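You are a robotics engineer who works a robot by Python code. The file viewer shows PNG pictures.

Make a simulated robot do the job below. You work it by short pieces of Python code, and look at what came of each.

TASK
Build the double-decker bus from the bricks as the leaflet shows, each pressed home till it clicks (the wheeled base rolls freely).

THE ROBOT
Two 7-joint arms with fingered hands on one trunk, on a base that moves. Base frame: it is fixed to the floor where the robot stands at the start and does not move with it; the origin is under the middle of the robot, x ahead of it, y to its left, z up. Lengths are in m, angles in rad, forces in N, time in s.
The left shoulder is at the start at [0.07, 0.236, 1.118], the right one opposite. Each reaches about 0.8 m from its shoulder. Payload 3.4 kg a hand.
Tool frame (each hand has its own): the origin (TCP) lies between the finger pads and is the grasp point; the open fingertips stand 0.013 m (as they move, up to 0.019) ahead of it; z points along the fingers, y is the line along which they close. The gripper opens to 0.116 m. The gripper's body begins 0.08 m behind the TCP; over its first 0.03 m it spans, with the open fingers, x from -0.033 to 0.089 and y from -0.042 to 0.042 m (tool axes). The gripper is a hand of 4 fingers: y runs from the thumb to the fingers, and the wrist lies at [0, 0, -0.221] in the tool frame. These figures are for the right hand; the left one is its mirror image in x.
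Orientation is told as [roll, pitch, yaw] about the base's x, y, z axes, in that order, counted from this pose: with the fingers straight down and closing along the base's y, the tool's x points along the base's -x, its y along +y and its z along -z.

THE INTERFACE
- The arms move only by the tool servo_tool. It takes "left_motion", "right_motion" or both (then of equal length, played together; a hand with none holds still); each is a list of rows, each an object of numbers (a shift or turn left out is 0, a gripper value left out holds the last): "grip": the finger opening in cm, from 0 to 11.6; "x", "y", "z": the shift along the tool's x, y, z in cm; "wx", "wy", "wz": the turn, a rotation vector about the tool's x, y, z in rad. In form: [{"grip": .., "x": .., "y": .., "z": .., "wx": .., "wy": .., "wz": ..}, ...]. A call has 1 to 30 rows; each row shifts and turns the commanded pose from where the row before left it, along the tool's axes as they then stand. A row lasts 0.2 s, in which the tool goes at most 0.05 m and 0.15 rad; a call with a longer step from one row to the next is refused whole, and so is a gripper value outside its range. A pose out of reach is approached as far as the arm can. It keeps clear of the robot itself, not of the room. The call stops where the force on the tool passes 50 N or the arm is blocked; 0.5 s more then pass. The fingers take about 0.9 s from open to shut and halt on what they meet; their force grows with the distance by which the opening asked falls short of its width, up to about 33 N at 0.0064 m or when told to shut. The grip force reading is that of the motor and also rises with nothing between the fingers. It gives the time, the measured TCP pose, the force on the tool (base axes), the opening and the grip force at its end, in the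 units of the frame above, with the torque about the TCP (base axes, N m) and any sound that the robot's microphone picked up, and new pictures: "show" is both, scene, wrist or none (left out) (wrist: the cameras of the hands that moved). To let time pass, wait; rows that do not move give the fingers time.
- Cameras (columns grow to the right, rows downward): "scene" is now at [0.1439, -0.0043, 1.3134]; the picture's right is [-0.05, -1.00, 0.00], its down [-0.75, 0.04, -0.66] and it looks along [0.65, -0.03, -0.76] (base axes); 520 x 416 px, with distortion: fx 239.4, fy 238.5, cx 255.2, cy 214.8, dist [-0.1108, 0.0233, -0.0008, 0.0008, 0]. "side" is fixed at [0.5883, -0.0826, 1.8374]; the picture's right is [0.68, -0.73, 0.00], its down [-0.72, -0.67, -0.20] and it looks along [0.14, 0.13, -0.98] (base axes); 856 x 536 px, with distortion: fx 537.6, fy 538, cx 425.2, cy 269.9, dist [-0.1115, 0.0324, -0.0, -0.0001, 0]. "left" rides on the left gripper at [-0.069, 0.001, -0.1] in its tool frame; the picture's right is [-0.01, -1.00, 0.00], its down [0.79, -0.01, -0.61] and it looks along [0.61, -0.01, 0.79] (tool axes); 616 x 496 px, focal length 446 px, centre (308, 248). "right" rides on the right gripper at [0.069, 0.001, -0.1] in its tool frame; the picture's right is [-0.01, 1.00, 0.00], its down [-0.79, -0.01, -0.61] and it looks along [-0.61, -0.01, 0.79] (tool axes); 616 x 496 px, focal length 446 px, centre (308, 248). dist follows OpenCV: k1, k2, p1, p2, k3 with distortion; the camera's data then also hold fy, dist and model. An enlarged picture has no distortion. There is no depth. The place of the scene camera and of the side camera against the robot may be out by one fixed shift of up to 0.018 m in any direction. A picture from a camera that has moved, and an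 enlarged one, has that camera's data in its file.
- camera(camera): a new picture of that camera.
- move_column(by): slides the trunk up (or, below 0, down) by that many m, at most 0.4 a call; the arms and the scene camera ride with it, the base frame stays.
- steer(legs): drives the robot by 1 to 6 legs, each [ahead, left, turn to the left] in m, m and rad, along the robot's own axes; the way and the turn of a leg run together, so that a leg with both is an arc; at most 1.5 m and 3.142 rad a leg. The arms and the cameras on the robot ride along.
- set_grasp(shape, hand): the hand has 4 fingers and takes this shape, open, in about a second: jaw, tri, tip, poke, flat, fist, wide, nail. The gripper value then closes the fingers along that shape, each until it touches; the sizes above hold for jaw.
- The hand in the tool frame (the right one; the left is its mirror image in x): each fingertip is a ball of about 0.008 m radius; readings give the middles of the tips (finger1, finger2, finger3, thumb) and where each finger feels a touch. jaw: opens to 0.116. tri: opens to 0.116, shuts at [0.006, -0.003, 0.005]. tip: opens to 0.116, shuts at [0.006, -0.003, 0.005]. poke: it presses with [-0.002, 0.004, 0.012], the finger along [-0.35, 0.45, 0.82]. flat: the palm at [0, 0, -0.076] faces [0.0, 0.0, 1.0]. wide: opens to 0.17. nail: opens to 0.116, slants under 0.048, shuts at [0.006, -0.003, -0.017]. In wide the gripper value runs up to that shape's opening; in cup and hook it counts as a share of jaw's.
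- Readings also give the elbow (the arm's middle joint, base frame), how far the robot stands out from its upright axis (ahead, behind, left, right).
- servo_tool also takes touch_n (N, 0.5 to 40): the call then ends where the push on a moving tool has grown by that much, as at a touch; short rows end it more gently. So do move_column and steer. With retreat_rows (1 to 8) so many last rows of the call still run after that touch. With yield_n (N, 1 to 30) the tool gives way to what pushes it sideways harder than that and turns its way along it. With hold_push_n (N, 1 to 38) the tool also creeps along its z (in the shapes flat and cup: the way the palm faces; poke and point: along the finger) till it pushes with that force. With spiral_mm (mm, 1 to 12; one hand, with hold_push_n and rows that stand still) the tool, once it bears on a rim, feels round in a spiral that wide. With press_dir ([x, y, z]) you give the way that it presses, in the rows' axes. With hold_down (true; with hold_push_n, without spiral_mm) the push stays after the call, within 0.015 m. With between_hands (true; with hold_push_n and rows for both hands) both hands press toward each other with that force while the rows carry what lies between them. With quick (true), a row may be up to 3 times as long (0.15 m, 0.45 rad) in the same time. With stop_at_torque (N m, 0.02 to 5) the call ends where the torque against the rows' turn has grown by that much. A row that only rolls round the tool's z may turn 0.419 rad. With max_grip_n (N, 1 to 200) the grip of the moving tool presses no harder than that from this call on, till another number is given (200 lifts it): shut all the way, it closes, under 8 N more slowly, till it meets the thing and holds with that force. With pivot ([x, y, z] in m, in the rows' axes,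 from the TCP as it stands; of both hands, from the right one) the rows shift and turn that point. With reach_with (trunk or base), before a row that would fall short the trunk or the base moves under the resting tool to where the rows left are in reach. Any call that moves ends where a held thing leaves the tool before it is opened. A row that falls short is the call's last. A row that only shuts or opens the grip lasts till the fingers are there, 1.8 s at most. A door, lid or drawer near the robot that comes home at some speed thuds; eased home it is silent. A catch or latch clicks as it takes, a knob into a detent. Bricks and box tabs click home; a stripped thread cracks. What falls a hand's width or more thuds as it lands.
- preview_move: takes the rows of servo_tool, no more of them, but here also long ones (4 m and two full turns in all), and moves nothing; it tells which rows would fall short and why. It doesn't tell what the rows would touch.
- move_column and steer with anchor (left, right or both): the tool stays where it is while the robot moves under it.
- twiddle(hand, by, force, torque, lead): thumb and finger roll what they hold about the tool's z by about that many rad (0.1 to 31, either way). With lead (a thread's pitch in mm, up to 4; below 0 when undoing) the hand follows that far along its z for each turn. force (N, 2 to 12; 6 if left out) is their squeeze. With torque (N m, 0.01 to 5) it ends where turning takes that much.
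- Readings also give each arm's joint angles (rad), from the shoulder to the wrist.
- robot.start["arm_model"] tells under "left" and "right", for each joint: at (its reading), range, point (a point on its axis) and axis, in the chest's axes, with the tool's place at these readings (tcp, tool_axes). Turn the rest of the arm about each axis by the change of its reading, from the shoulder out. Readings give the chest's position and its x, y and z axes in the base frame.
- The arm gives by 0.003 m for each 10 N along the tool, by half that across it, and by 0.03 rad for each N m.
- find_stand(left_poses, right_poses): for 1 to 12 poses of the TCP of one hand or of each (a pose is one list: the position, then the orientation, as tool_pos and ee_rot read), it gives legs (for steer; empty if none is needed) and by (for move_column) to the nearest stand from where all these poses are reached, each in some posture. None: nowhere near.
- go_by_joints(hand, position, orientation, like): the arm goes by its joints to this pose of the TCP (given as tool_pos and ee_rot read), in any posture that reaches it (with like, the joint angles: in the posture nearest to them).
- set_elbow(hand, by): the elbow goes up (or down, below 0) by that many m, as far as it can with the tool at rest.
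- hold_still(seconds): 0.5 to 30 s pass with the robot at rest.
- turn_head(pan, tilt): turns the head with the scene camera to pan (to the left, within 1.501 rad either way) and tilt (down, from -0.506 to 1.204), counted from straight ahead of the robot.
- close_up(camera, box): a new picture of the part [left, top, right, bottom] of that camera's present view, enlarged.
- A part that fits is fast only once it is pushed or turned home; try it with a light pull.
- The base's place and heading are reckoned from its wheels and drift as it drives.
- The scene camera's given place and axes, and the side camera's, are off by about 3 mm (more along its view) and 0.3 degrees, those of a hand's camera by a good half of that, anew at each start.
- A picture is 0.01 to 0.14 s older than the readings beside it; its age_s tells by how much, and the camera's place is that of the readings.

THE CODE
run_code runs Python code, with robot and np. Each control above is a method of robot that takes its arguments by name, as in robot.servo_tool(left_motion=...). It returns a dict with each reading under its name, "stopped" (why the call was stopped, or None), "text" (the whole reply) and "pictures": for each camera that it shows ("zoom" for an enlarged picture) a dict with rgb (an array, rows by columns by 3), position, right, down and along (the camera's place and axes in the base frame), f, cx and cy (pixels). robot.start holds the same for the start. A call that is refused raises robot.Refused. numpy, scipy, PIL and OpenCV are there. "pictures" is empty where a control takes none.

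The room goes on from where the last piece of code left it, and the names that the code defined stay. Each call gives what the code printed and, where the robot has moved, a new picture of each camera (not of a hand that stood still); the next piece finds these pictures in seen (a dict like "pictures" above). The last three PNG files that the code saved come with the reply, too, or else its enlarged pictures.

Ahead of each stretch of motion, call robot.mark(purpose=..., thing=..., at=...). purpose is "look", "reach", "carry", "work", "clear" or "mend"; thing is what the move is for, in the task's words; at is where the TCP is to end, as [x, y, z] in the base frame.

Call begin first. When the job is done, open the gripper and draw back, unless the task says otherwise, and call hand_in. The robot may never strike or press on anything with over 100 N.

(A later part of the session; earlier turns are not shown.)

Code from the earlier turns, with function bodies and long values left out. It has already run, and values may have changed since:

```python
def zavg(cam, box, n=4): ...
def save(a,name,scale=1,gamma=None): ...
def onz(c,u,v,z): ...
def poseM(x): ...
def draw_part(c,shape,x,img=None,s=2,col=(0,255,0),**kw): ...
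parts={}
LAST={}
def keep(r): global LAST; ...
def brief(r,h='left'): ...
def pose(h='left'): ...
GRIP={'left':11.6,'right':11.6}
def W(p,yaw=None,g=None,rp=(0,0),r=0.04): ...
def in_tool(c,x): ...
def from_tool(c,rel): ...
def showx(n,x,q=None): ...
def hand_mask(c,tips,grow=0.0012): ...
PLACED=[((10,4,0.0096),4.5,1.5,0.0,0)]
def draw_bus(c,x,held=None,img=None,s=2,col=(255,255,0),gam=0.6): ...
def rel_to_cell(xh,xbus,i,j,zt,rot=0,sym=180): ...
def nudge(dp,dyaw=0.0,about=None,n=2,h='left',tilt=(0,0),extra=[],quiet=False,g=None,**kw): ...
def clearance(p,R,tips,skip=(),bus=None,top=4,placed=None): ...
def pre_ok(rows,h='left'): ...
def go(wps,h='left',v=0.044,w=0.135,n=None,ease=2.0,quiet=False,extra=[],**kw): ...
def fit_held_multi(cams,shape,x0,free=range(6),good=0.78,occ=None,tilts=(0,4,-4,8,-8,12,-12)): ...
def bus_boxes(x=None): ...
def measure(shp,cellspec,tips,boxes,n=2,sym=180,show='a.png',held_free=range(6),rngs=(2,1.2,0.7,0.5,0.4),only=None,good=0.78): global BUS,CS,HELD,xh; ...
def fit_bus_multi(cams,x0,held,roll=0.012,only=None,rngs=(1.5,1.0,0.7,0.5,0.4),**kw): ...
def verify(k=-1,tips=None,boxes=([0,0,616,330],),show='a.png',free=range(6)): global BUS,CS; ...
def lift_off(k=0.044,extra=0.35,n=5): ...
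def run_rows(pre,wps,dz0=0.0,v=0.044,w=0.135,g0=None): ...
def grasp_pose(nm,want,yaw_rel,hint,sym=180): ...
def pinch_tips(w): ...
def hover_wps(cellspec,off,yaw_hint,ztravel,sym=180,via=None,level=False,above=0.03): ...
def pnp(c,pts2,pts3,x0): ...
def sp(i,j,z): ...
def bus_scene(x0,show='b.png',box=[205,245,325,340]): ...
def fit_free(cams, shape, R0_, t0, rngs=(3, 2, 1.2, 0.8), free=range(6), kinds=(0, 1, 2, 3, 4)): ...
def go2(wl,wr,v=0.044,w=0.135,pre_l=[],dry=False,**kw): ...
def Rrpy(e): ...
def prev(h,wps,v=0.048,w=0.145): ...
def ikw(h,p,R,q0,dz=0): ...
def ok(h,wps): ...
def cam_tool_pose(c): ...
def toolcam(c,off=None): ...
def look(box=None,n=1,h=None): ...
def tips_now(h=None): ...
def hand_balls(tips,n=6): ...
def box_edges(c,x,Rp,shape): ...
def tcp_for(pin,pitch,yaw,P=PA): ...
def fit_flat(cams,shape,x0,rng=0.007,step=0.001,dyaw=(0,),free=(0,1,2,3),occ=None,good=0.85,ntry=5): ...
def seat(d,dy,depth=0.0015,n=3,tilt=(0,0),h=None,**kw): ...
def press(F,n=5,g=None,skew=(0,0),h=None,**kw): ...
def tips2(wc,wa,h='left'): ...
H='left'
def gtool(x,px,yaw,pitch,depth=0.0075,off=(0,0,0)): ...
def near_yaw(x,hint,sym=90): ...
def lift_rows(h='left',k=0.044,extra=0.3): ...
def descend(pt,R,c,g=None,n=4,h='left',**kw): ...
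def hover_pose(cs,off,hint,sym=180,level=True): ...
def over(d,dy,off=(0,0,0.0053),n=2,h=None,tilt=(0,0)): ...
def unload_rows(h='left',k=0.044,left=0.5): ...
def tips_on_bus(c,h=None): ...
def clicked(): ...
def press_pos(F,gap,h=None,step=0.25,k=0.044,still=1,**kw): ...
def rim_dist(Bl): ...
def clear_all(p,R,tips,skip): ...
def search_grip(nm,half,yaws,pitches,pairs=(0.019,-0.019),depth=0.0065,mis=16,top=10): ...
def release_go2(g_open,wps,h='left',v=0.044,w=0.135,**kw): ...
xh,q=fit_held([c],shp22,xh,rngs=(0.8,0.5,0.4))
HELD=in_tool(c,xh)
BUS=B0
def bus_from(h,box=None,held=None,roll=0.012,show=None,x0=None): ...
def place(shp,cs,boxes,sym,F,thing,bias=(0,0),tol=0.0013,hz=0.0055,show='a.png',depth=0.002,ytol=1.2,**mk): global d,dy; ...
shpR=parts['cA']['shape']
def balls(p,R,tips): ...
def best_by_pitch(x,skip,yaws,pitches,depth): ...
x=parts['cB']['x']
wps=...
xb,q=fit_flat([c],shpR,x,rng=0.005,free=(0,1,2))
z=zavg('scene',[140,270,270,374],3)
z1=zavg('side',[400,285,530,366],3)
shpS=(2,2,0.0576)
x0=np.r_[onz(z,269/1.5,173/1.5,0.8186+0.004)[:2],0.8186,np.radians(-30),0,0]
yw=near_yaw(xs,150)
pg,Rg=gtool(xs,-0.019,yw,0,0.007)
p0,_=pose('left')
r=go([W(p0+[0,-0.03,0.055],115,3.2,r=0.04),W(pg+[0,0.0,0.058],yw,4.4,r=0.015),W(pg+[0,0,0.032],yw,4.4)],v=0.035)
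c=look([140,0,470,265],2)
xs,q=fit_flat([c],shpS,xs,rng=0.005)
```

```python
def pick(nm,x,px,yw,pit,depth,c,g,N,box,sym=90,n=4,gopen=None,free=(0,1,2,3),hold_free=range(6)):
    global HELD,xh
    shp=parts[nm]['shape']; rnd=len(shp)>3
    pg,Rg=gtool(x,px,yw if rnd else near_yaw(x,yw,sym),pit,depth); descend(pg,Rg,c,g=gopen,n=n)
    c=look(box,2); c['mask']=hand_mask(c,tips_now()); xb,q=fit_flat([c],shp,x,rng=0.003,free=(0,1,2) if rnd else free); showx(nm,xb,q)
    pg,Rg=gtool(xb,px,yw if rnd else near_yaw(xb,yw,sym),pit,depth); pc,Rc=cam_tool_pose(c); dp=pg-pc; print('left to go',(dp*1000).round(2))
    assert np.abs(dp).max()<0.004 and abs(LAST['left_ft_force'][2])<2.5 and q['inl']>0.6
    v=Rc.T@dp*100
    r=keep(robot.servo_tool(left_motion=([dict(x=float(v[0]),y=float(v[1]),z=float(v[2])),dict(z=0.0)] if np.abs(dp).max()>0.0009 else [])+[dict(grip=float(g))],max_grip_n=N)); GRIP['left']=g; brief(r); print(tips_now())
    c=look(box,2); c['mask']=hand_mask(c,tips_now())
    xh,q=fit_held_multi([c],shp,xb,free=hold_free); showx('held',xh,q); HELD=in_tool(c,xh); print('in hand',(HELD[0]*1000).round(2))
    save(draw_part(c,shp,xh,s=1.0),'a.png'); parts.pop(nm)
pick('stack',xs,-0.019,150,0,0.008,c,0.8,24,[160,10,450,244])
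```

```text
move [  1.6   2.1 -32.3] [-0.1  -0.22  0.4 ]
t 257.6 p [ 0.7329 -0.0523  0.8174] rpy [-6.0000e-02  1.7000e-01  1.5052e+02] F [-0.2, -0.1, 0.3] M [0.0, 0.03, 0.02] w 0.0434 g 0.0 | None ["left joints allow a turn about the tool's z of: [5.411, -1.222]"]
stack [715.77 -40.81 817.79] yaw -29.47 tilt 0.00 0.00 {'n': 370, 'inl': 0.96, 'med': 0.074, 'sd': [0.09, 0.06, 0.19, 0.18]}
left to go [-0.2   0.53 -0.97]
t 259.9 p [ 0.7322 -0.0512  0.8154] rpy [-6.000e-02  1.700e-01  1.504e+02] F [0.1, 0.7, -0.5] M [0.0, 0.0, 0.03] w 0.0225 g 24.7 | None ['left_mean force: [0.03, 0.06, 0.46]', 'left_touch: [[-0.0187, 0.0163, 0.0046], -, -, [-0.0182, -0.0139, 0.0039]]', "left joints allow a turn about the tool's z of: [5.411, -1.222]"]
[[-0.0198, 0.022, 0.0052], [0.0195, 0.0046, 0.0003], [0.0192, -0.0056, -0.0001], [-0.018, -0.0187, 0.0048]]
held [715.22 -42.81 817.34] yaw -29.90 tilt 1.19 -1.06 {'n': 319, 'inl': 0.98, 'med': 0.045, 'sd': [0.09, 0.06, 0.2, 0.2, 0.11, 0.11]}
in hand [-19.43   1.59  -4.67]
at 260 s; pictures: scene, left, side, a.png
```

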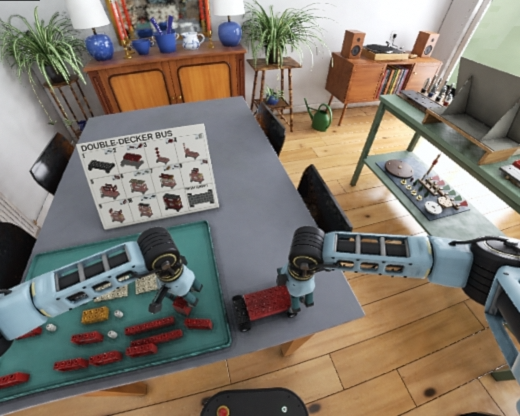

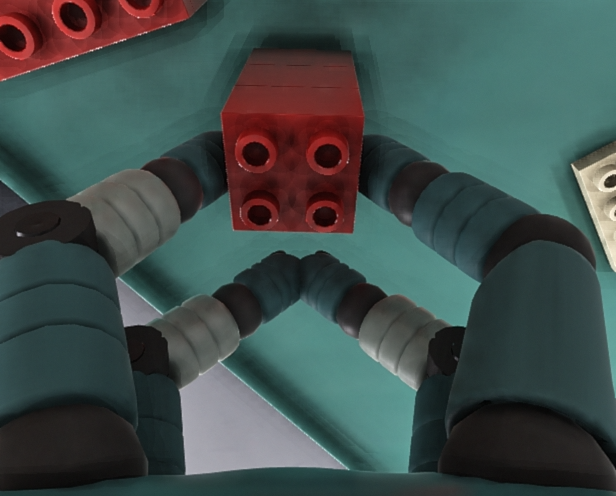

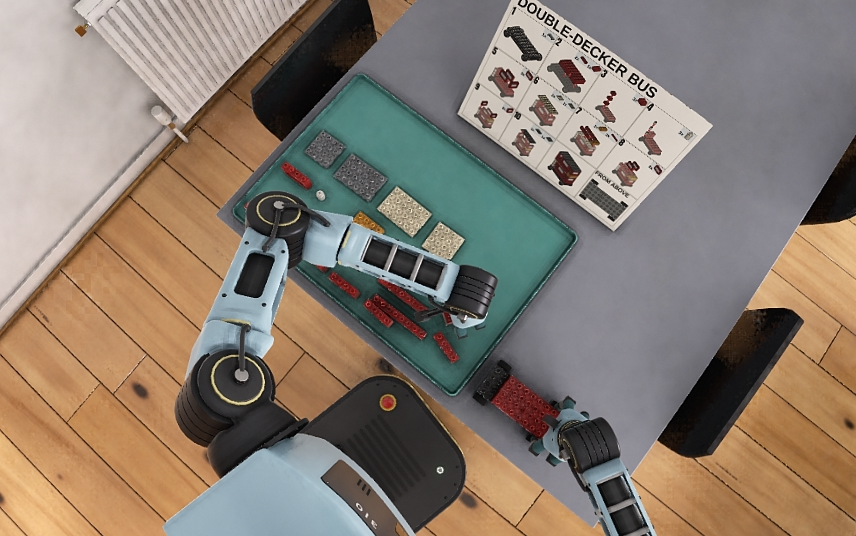

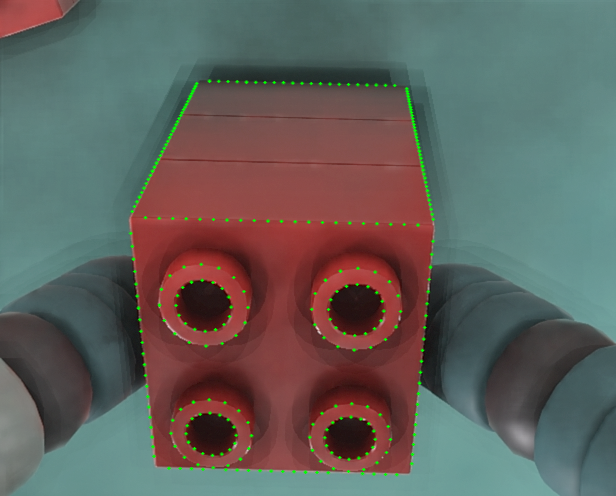

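```python
BUS[:4]=[0.6775,-0.2528,0.7885,np.radians(-85.0)]; CSPEC=(0.5,2.5,0.0576,0)
pt,e=hover_pose(CSPEC,(-0.007,0,0.012),95,90); print(pt,e); p0,_=pose('left')
robot.mark(purpose='mend',thing='stack of three red 2x2 bricks back onto the bus',at=list(map(float,pt)))
r=go([W(p0+[0,0,0.06],r=0.02),W(pt+[0.004,0.02,0.018],e[2]+5,rp=e[:2],r=0.015),W(pt,e[2],rp=e[:2])],v=0.028)
BXS=[[130,0,480,282]]
d,dy=measure(shpS,CSPEC,tips_now(),BXS,sym=90)
```

```text
[ 0.69054588 -0.19985502  0.85330087] [ 1.5057066  -0.25944592 95.41965227]
t 264.0 p [ 0.6907 -0.1977  0.8531] rpy [ 1.66 -0.46 95.63] F [-0.3, -0.3, -0.6] M [-0.01, 0.01, 0.03] w 0.0224 g 24.4 | None ['left_touch: [[-0.0195, 0.0163, 0.0037], -, -, [-0.0184, -0.0147, 0.0037]]', "left joints allow a turn about the tool's z of: [4.712, -1.745]"]
   err mm [ 0.15  2.16 -0.2 ] rows 12
held [ 688.47 -179.54  858.25] yaw -84.98 tilt 0.15 0.60 {'n': 317, 'inl': 0.95, 'med': 0.029, 'sd': [0.04, 0.09, 0.17, 0.19, 0.1, 0.11]}
bus  [ 677.81 -256.37  788.56] yaw -84.93 tilt 0.00 0.00 {'n': 256, 'inl': 0.79, 'med': 0.074, 'sd': [0.08, 0.14, 0.19, 0.09]}
off along/across/up [-11.59   1.41  12.09] yaw -0.05 in hand [-19.42   1.23  -4.71]
at 264 s; pictures: scene, left, side, a.png
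```

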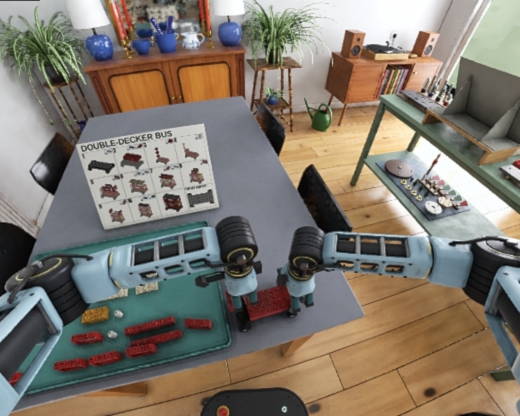

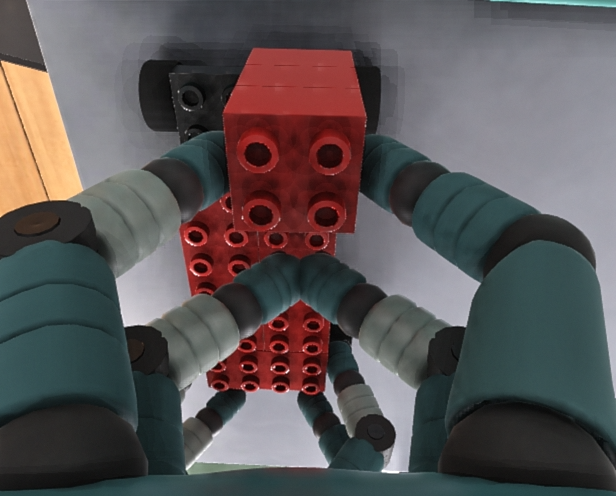

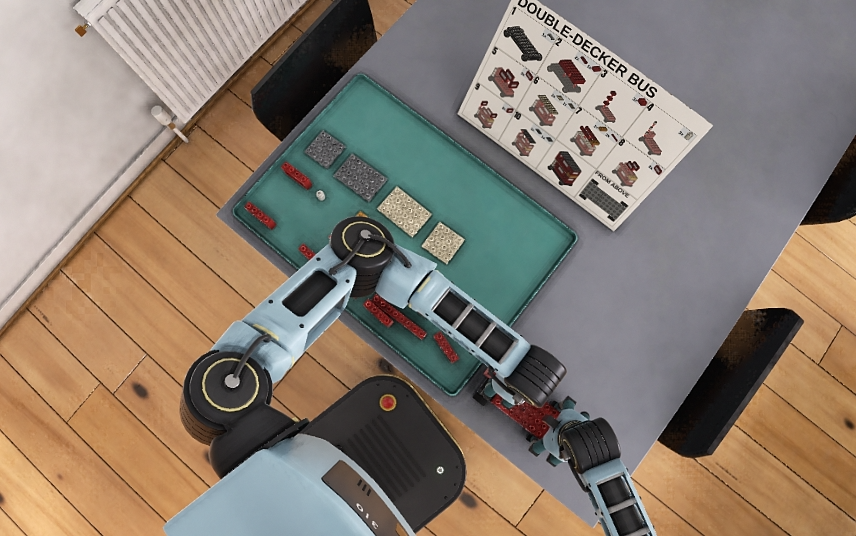

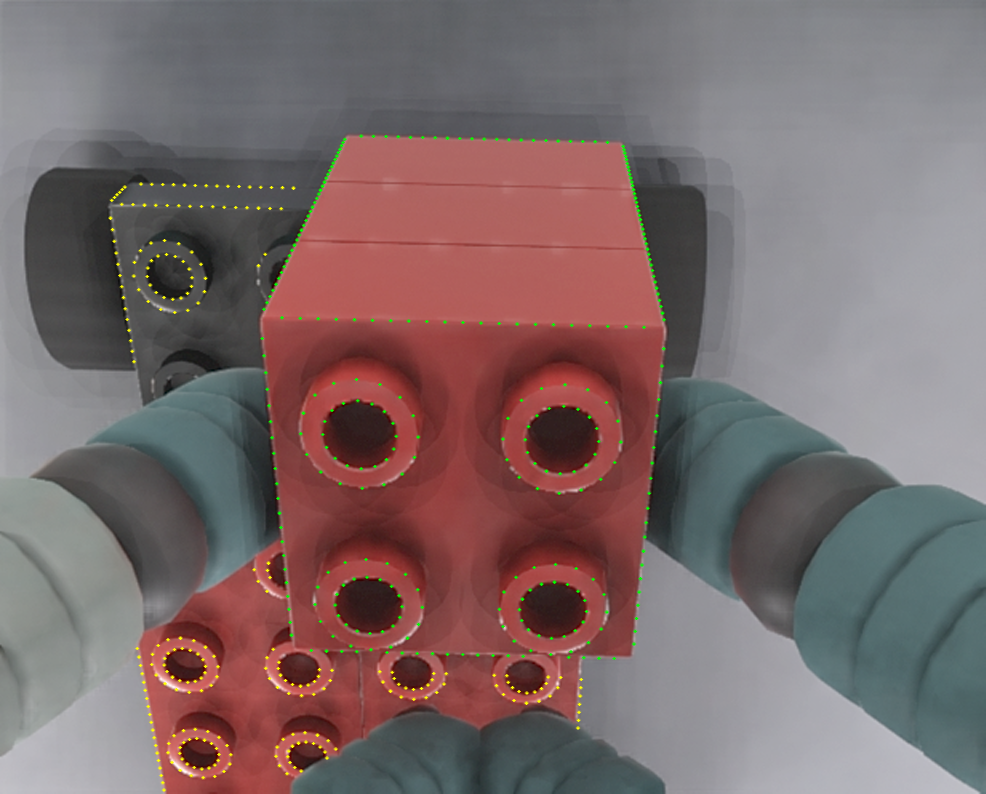

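```python
def measure(shp,cellspec,tips,boxes,n=2,sym=180,show='a.png',held_free=range(6),rngs=(2,1.2,0.7,0.5,0.4),only=None,good=0.78,roll=0.012):
    global HELD,BUS,xh,CS
    CS=[look(b,n) for b in boxes]
    for c in CS: c['mask']=hand_mask(c,tips)
    xh,q=fit_held_multi(CS,shp,from_tool(CS[0],HELD),free=held_free,occ=bus_boxes(),good=good);showx('held',xh,q); HELD=in_tool(CS[0],xh)
    xB,q2=fit_bus_multi(CS,BUS,(shp,xh),rngs=rngs,only=only,roll=roll);showx('bus ',xB,q2); BUS=xB
    R,t=poseM(xh); xf=xh.copy(); xf[:3]=t-R[:,2]*shp[2]+[0,0,shp[2]]
    d,dy=rel_to_cell(xf,xB,*cellspec,sym=sym)
    if len(shp)>3: dy=0.0
    print('FOOT off along/across/up',(d*1000).round(2),'yaw',round(dy,2),'in hand',(HELD[0]*1000).round(2))
    if show: save(np.hstack([draw_bus(c,xB,(shp,xh),s=2.6/len(CS) if len(CS)>1 else 1.6) for c in CS]),show)
    global FOOT,QQ; FOOT=t-R[:,2]*shp[2]; QQ=(q,q2)
    return d,dy
def over(d,dy,off=(0,0,0.0053),n=None,h=None,level=True):
    Rb,_=poseM(BUS); tl=-np.degrees(xh[4:6]); tl=np.where(np.abs(tl)>0.45,tl,0) if level else (0,0); dp=-Rb@(d-np.array(off))
    return nudge(dp,-dy,about=FOOT,n=n or (2 if np.linalg.norm(dp)<0.007 else 3),h=h or H,tilt=tuple(tl))
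BXS=[[120,20,420,262],[150,200,400,401]]
d,dy=measure(shpS,CSPEC,tips_now(),BXS,sym=90,show=None)
over(d,dy,(-0.0007,0,0.006))
d,dy=measure(shpS,CSPEC,tips_now(),BXS,sym=90)
```

```text
held [ 688.5  -179.62  858.34] yaw -84.98 tilt 0.16 0.63 {'n': 440, 'inl': 0.95, 'med': 0.03, 'sd': [0.03, 0.08, 0.14, 0.16, 0.09, 0.1]}
bus  [ 677.69 -256.66  788.36] yaw -85.07 tilt 0.00 0.00 {'n': 773, 'inl': 0.84, 'med': 0.077, 'sd': [0.03, 0.09, 0.09, 0.03]}
FOOT off along/across/up [-12.05   0.77  12.38] yaw 0.09 in hand [-19.4    1.19  -4.73]
t 269.8 p [ 0.6913 -0.2103  0.8468] rpy [ 0.97 -0.29 95.68] F [0.8, -0.1, -0.9] M [0.01, -0.01, 0.02] w 0.0224 g 23.9 | None ['left_touch: [[-0.0193, 0.0163, 0.0039], -, -, [-0.0185, -0.0157, 0.0046]]', "left joints allow a turn about the tool's z of: [4.712, -1.92]"]
held [ 687.8  -191.49  851.31] yaw -84.99 tilt 0.04 0.01 {'n': 431, 'inl': 0.96, 'med': 0.047, 'sd': [0.03, 0.09, 0.16, 0.19, 0.1, 0.11]}
bus  [ 677.27 -256.84  788.58] yaw -85.08 tilt 0.00 0.00 {'n': 787, 'inl': 0.84, 'med': 0.074, 'sd': [0.03, 0.05, 0.06, 0.03]}
FOOT off along/across/up [-0.25  0.09  5.13] yaw 0.09 in hand [-19.42   1.06  -4.76]
at 270 s; pictures: scene, left, side, a.png
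```

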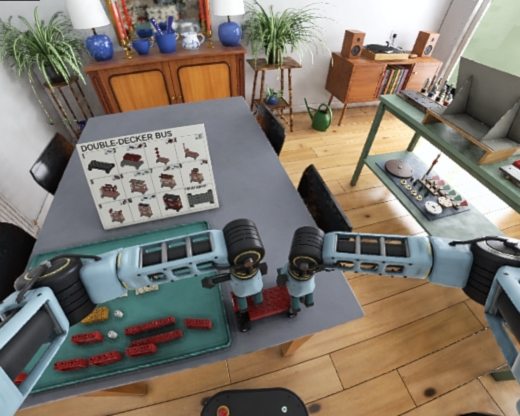

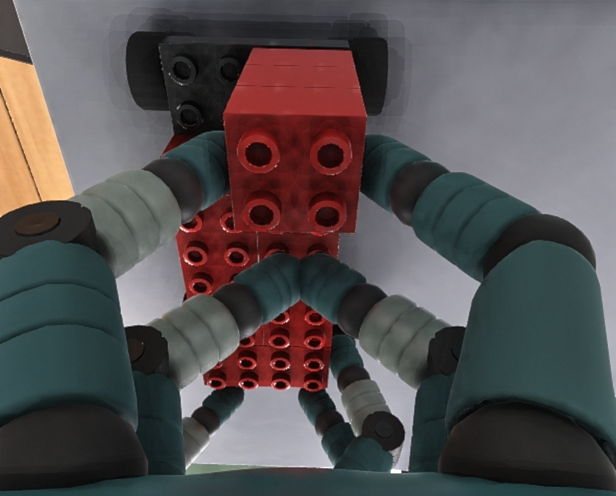

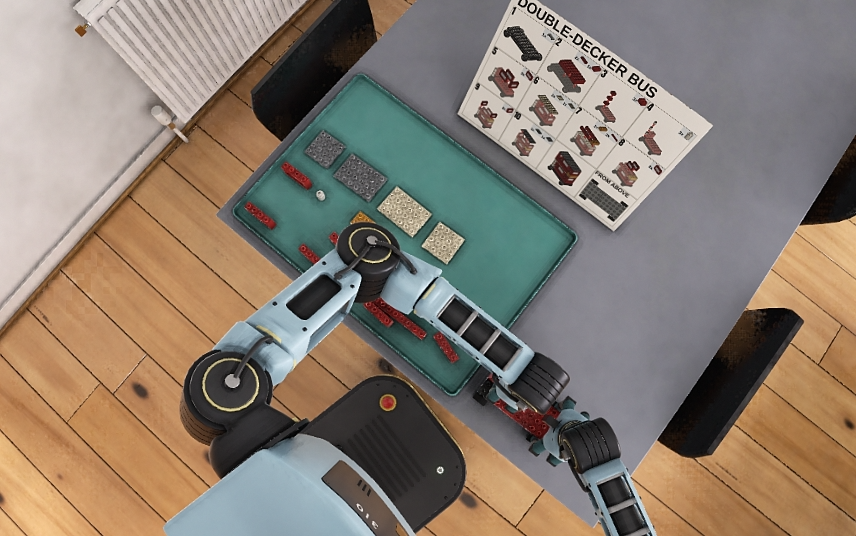

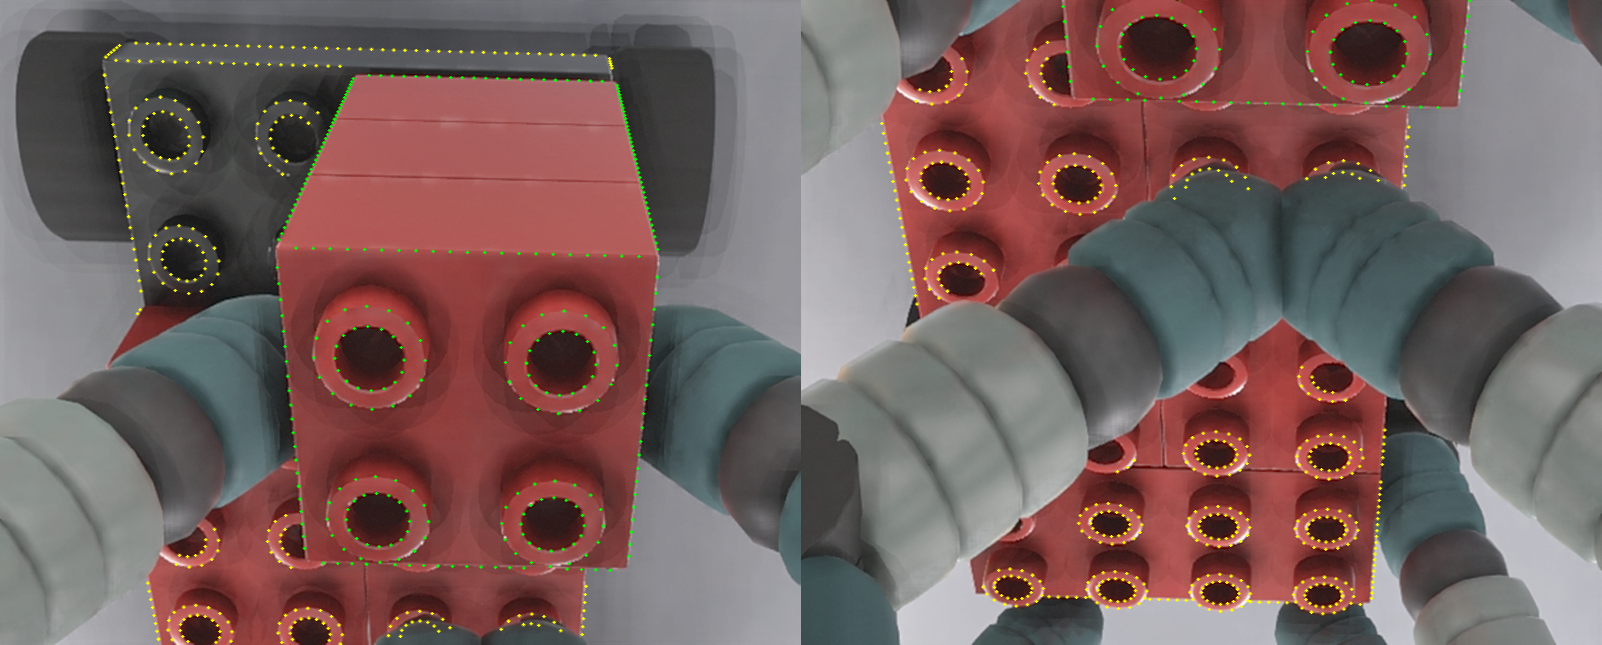

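```python
ck=place(shpS,CSPEC,BXS,90,17,'stack of red 2x2 bricks'); brief(LAST,'right')
```

```text
t 271.7 p [ 0.6913 -0.2114  0.8463] rpy [ 0.92 -0.4  95.68] F [-2.0, 0.7, 6.6] M [0.15, 0.0, 0.05] w 0.0215 g 24.0 | None ['left_touch: [[-0.0189, 0.0165, 0.0039], -, -, [-0.0186, -0.0159, 0.0051]]', "left joints allow a turn about the tool's z of: [4.712, -1.92]"]
held [ 689.85 -192.2   851.08] yaw -82.68 tilt 0.76 2.44 {'n': 431, 'inl': 0.93, 'med': 0.047, 'sd': [0.03, 0.08, 0.15, 0.18, 0.1, 0.11]}
bus  [ 678.24 -257.63  789.12] yaw -84.99 tilt 0.00 0.00 {'n': 783, 'inl': 0.87, 'med': 0.075, 'sd': [0.03, 0.05, 0.06, 0.04]}
FOOT off along/across/up [-1.13 -1.09  4.42] yaw 2.31 in hand [-19.85  -0.12  -4.87]
not engaged?
t 271.7 p [ 0.684  -0.3344  0.8085] rpy [-0.17 -0.29 94.6 ] F [1.3, -2.1, 0.8] M [-0.01, -0.01, -0.04] w 0.045 g 9.9 | None ['left_touch: [[-0.0189, 0.0165, 0.0039], -, -, [-0.0186, -0.0159, 0.0051]]', "left joints allow a turn about the tool's z of: [4.712, -1.92]"]
at 272 s; pictures: scene, side, a.png
```

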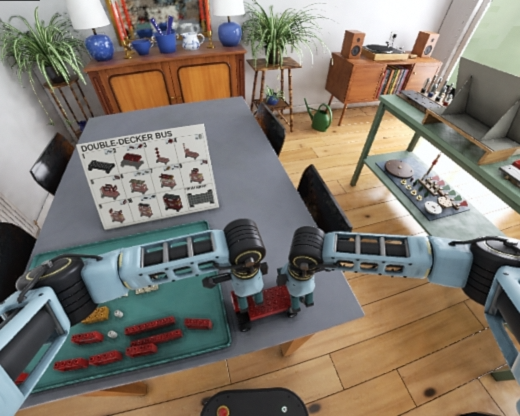

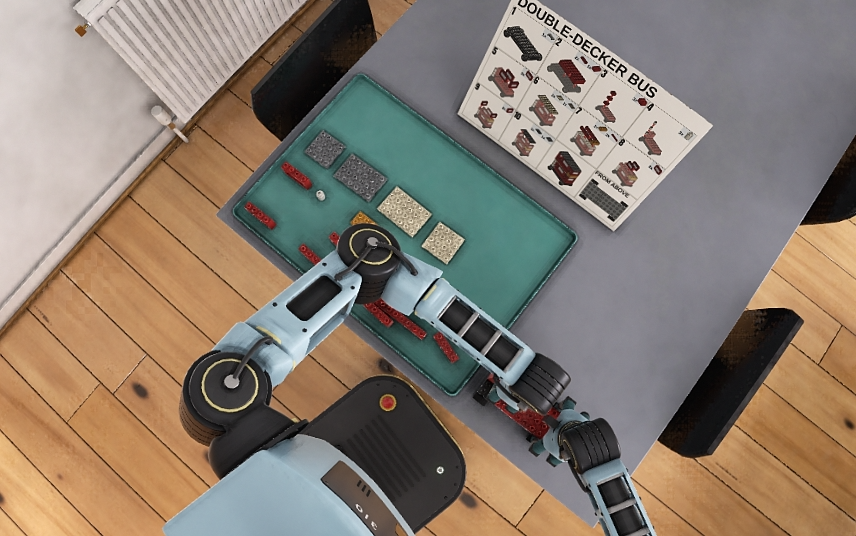

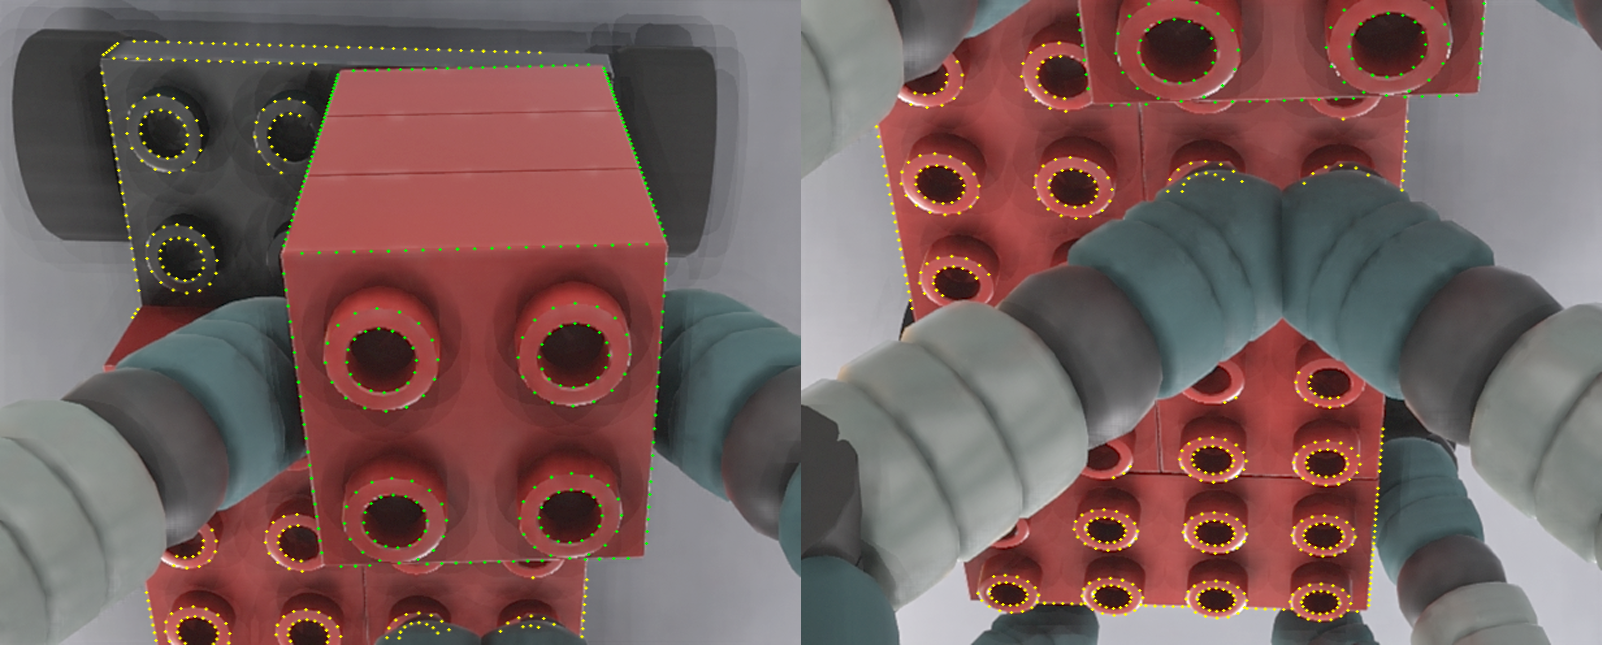

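```python
robot.mark(purpose='mend',thing='lift the 2x2 stack clear and set it on its studs again',at=list(map(float,pose('left')[0]+[0,0,0.002])))
r=nudge([0,0,0.0045],n=3); print(tips_now())
d,dy=measure(shpS,CSPEC,tips_now(),BXS,sym=90)
```

```text
t 273.4 p [ 0.6918 -0.2104  0.8471] rpy [ 0.92 -0.34 95.74] F [0.3, -0.5, -0.5] M [-0.03, -0.03, 0.02] w 0.0217 g 23.8 | None ['left_touch: [[-0.0184, 0.0153, 0.0048], -, -, [-0.0183, -0.0152, 0.004]]', "left joints allow a turn about the tool's z of: [4.712, -1.92]"]
[[-0.0192, 0.0209, 0.0047], [0.0197, 0.0051, -0.001], [0.0192, -0.0056, -0.0001], [-0.0178, -0.0195, 0.005]]
held [ 688.2  -191.56  852.26] yaw -84.42 tilt 0.26 2.14 {'n': 433, 'inl': 0.95, 'med': 0.033, 'sd': [0.03, 0.08, 0.14, 0.17, 0.1, 0.11]}
bus  [ 676.33 -256.07  788.93] yaw -85.15 tilt 0.00 0.00 {'n': 839, 'inl': 0.84, 'med': 0.077, 'sd': [0.03, 0.04, 0.05, 0.03]}
FOOT off along/across/up [ 0.29 -0.85  5.78] yaw 0.73 in hand [-19.41  -0.02  -4.54]
at 274 s; pictures: scene, side, a.png
```

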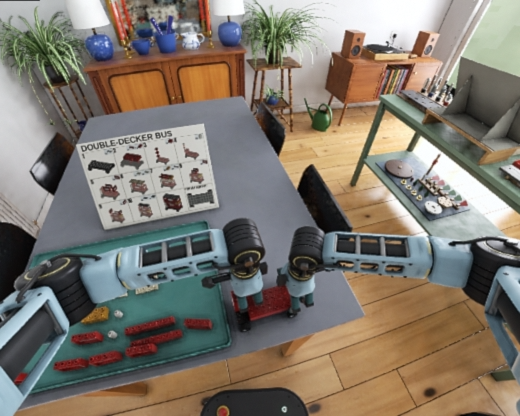

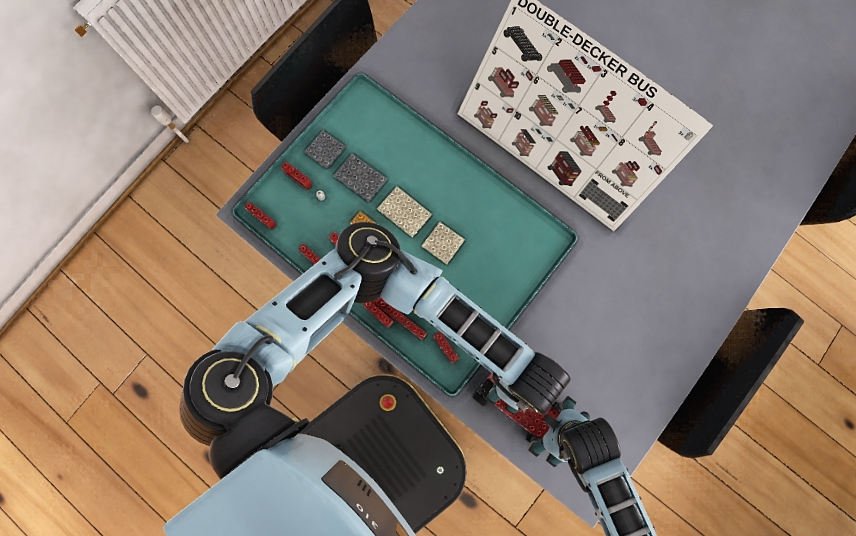

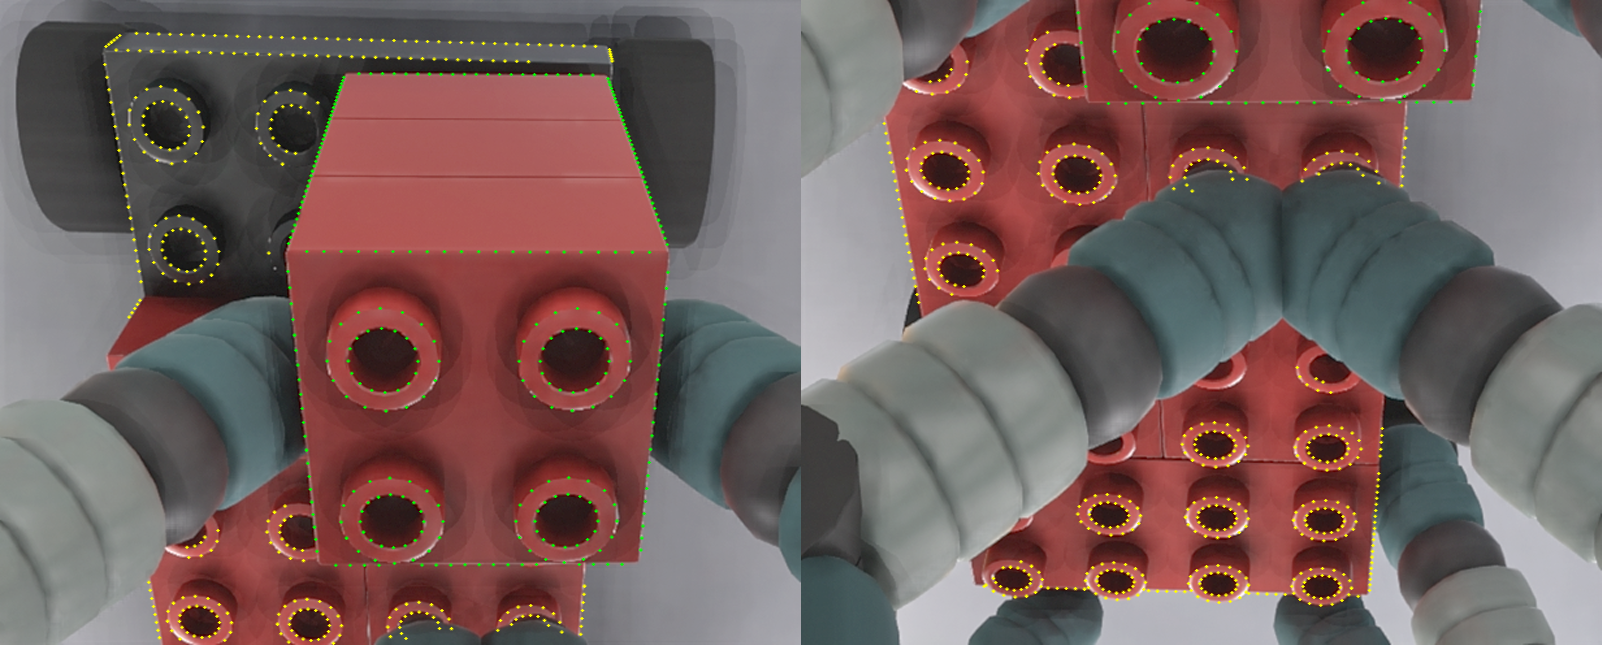

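```python
over(d,dy,(-0.0002,0,0.0052))
d,dy=measure(shpS,CSPEC,tips_now(),BXS,sym=90,show=None)
if np.abs(d[:2]).max()<0.0012 and np.abs(np.degrees(xh[4:6])).max()<1:
    Rb,_=poseM(BUS); r=nudge(-Rb@np.array([d[0]+0.0001,d[1],0]),-dy,about=FOOT,n=1,extra=[dict(z=0.0)]+[dict(z=float((d[2]-0.0035)*50))]*2)
    d,dy=measure(shpS,CSPEC,tips_now(),BXS,sym=90)
```

```text
t 276.8 p [ 0.6895 -0.2109  0.8472] rpy [-1.09 -0.11 94.88] F [-0.4, -0.4, 0.3] M [0.02, -0.02, 0.02] w 0.0217 g 24.1 | None ['left_touch: [[-0.0186, 0.0167, 0.0038], -, -, [-0.0184, -0.0147, 0.0034]]', "left joints allow a turn about the tool's z of: [4.712, -1.92]"]
held [ 687.91 -192.5   852.31] yaw -85.31 tilt 0.28 0.01 {'n': 409, 'inl': 0.84, 'med': 0.039, 'sd': [0.04, 0.08, 0.17, 0.19, 0.1, 0.11]}
bus  [ 677.1  -257.09  788.55] yaw -85.17 tilt 0.00 0.00 {'n': 850, 'inl': 0.8, 'med': 0.088, 'sd': [0.03, 0.04, 0.06, 0.03]}
FOOT off along/across/up [0.26 0.23 6.16] yaw -0.14 in hand [-1.943e+01 -1.000e-02 -4.500e+00]
t 280.5 p [ 0.6892 -0.2092  0.8445] rpy [-1.09 -0.23 94.88] F [0.1, 1.2, 1.4] M [0.02, 0.01, 0.0] w 0.0217 g 24.2 | None ['left_touch: [[-0.0186, 0.0159, 0.004], -, -, [-0.0184, -0.0147, 0.0041]]', "left joints allow a turn about the tool's z of: [4.712, -1.92]"]
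held [ 687.22 -190.59  849.5 ] yaw -85.42 tilt 0.20 0.22 {'n': 434, 'inl': 0.94, 'med': 0.034, 'sd': [0.03, 0.08, 0.14, 0.17, 0.09, 0.11]}
bus  [ 676.45 -256.21  787.89] yaw -85.16 tilt 0.00 0.00 {'n': 793, 'inl': 0.86, 'med': 0.069, 'sd': [0.03, 0.05, 0.05, 0.03]}
FOOT off along/across/up [-0.7   0.06  4.02] yaw -0.27 in hand [-19.48   0.    -4.65]
at 281 s; pictures: scene, side, a.png
```

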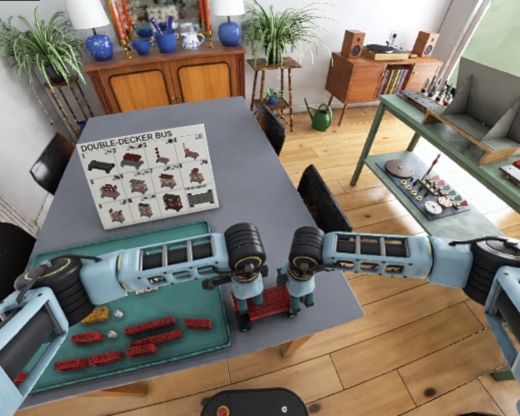

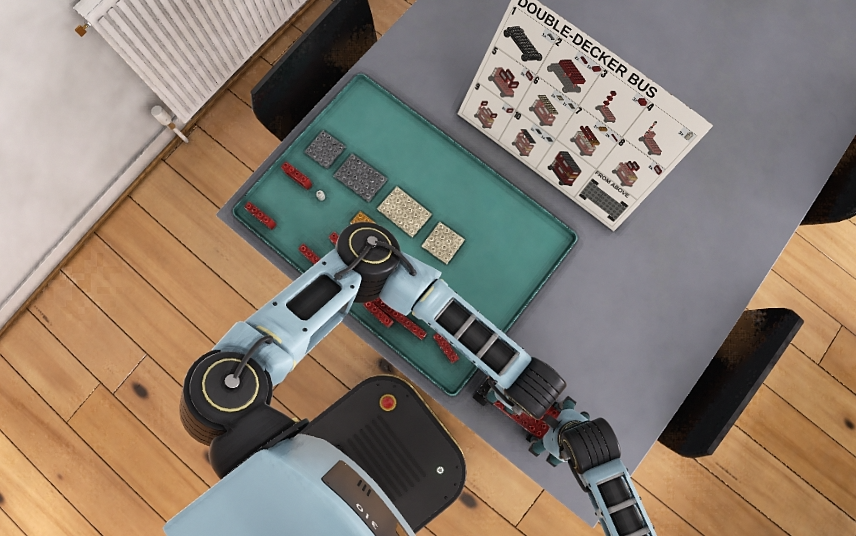

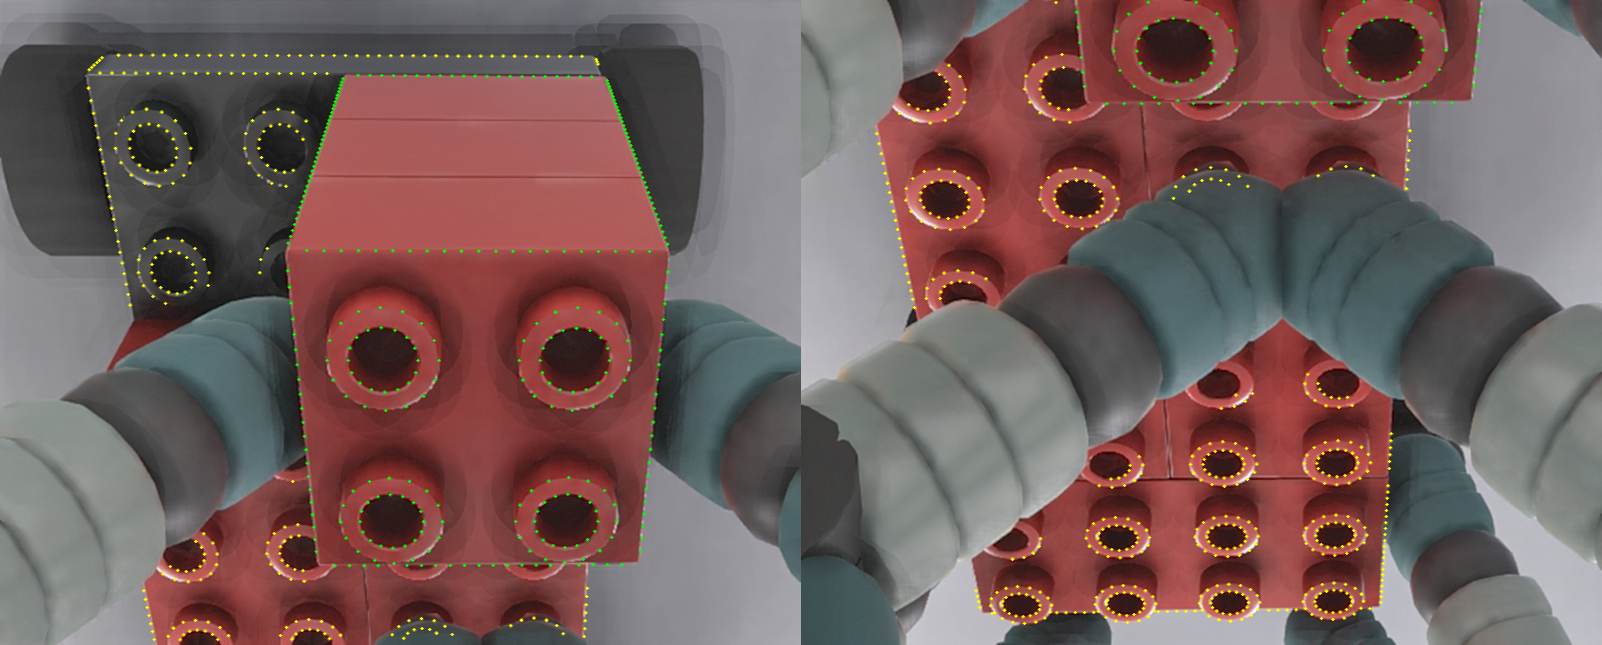

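```python
Rb,_=poseM(BUS); r=nudge(Rb@np.array([0.0007,0,0]),n=1,extra=[dict(z=0.0),dict(z=0.06),dict(z=0.06)])
d,dy=measure(shpS,CSPEC,tips_now(),BXS,sym=90)
```

```text
t 284.5 p [ 0.6892 -0.2097  0.8443] rpy [-1.09 -0.34 94.88] F [0.2, 1.0, 4.0] M [0.08, 0.03, 0.0] w 0.0218 g 23.8 | None ['left_touch: [[-0.0191, 0.0168, 0.0043], -, -, [-0.0177, -0.015, 0.0045]]', "left joints allow a turn about the tool's z of: [4.712, -1.92]"]
held [ 687.56 -192.12  850.22] yaw -85.37 tilt 0.36 0.12 {'n': 431, 'inl': 0.95, 'med': 0.033, 'sd': [0.03, 0.08, 0.14, 0.17, 0.1, 0.11]}
bus  [ 677.02 -257.5   788.84] yaw -85.10 tilt 0.00 0.00 {'n': 784, 'inl': 0.87, 'med': 0.082, 'sd': [0.03, 0.05, 0.06, 0.03]}
FOOT off along/across/up [-0.62 -0.01  3.79] yaw -0.28 in hand [-19.48   0.14  -4.86]
at 285 s; pictures: scene, side, a.png
```

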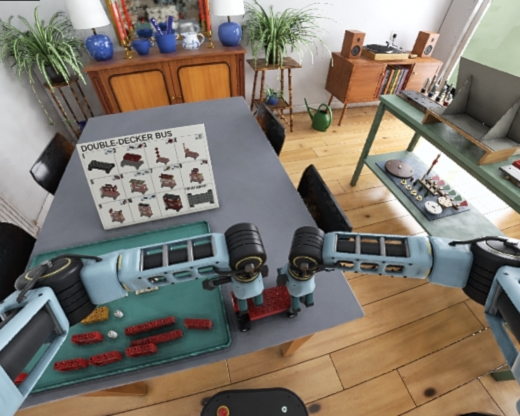

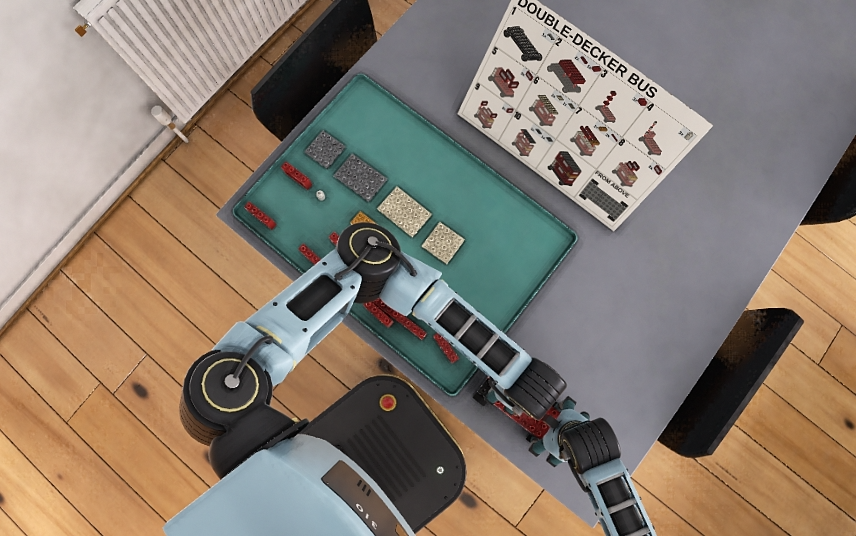

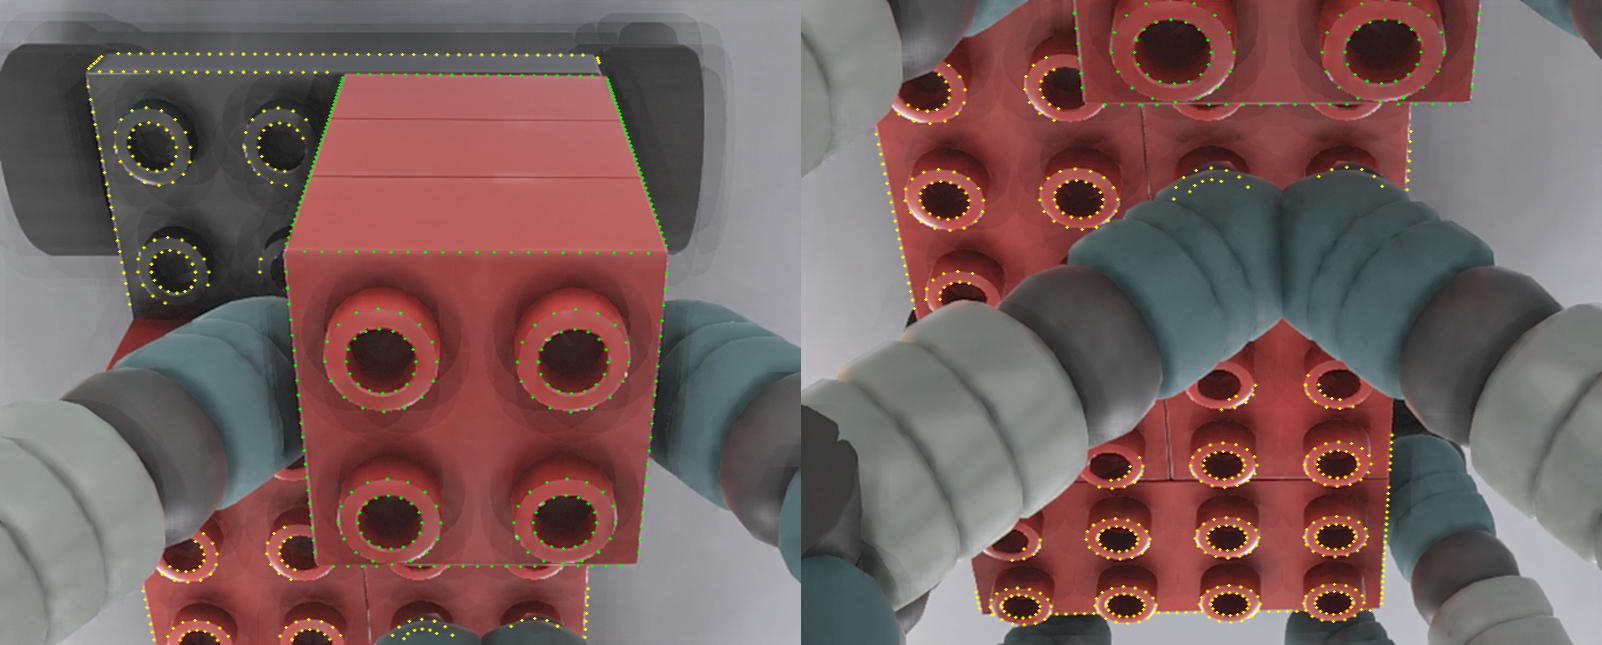

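```python
Rb,_=poseM(BUS); r=nudge(Rb@np.array([0.0006,0,-0.0022]),n=3,extra=[dict(z=0.0)])
d,dy=measure(shpS,CSPEC,tips_now(),BXS,sym=90); brief(LAST,'right')
```

```text
t 288.5 p [ 0.6895 -0.2111  0.8441] rpy [-1.03 -0.4  94.82] F [0.9, 1.5, 8.2] M [0.15, 0.04, -0.03] w 0.0219 g 24.0 | None ['left_touch: [[-0.0184, 0.0162, 0.0047], -, -, [-0.0181, -0.0152, 0.0045]]', "left joints allow a turn about the tool's z of: [4.712, -1.745]"]
held [ 687.75 -192.13  850.17] yaw -85.42 tilt 0.14 0.36 {'n': 436, 'inl': 0.94, 'med': 0.034, 'sd': [0.03, 0.08, 0.14, 0.17, 0.09, 0.11]}
bus  [ 676.99 -257.65  788.84] yaw -85.08 tilt 0.00 0.00 {'n': 798, 'inl': 0.85, 'med': 0.08, 'sd': [0.03, 0.04, 0.06, 0.03]}
FOOT off along/across/up [-0.53  0.01  3.73] yaw -0.34 in hand [-19.61   0.08  -5.09]
t 288.5 p [ 0.684  -0.3344  0.8085] rpy [-0.17 -0.29 94.6 ] F [0.5, -1.2, 0.3] M [0.0, 0.04, -0.02] w 0.045 g 9.9 | None ['left_touch: [[-0.0184, 0.0162, 0.0047], -, -, [-0.0181, -0.0152, 0.0045]]', "left joints allow a turn about the tool's z of: [4.712, -1.745]"]
at 289 s; pictures: scene, side, a.png
```

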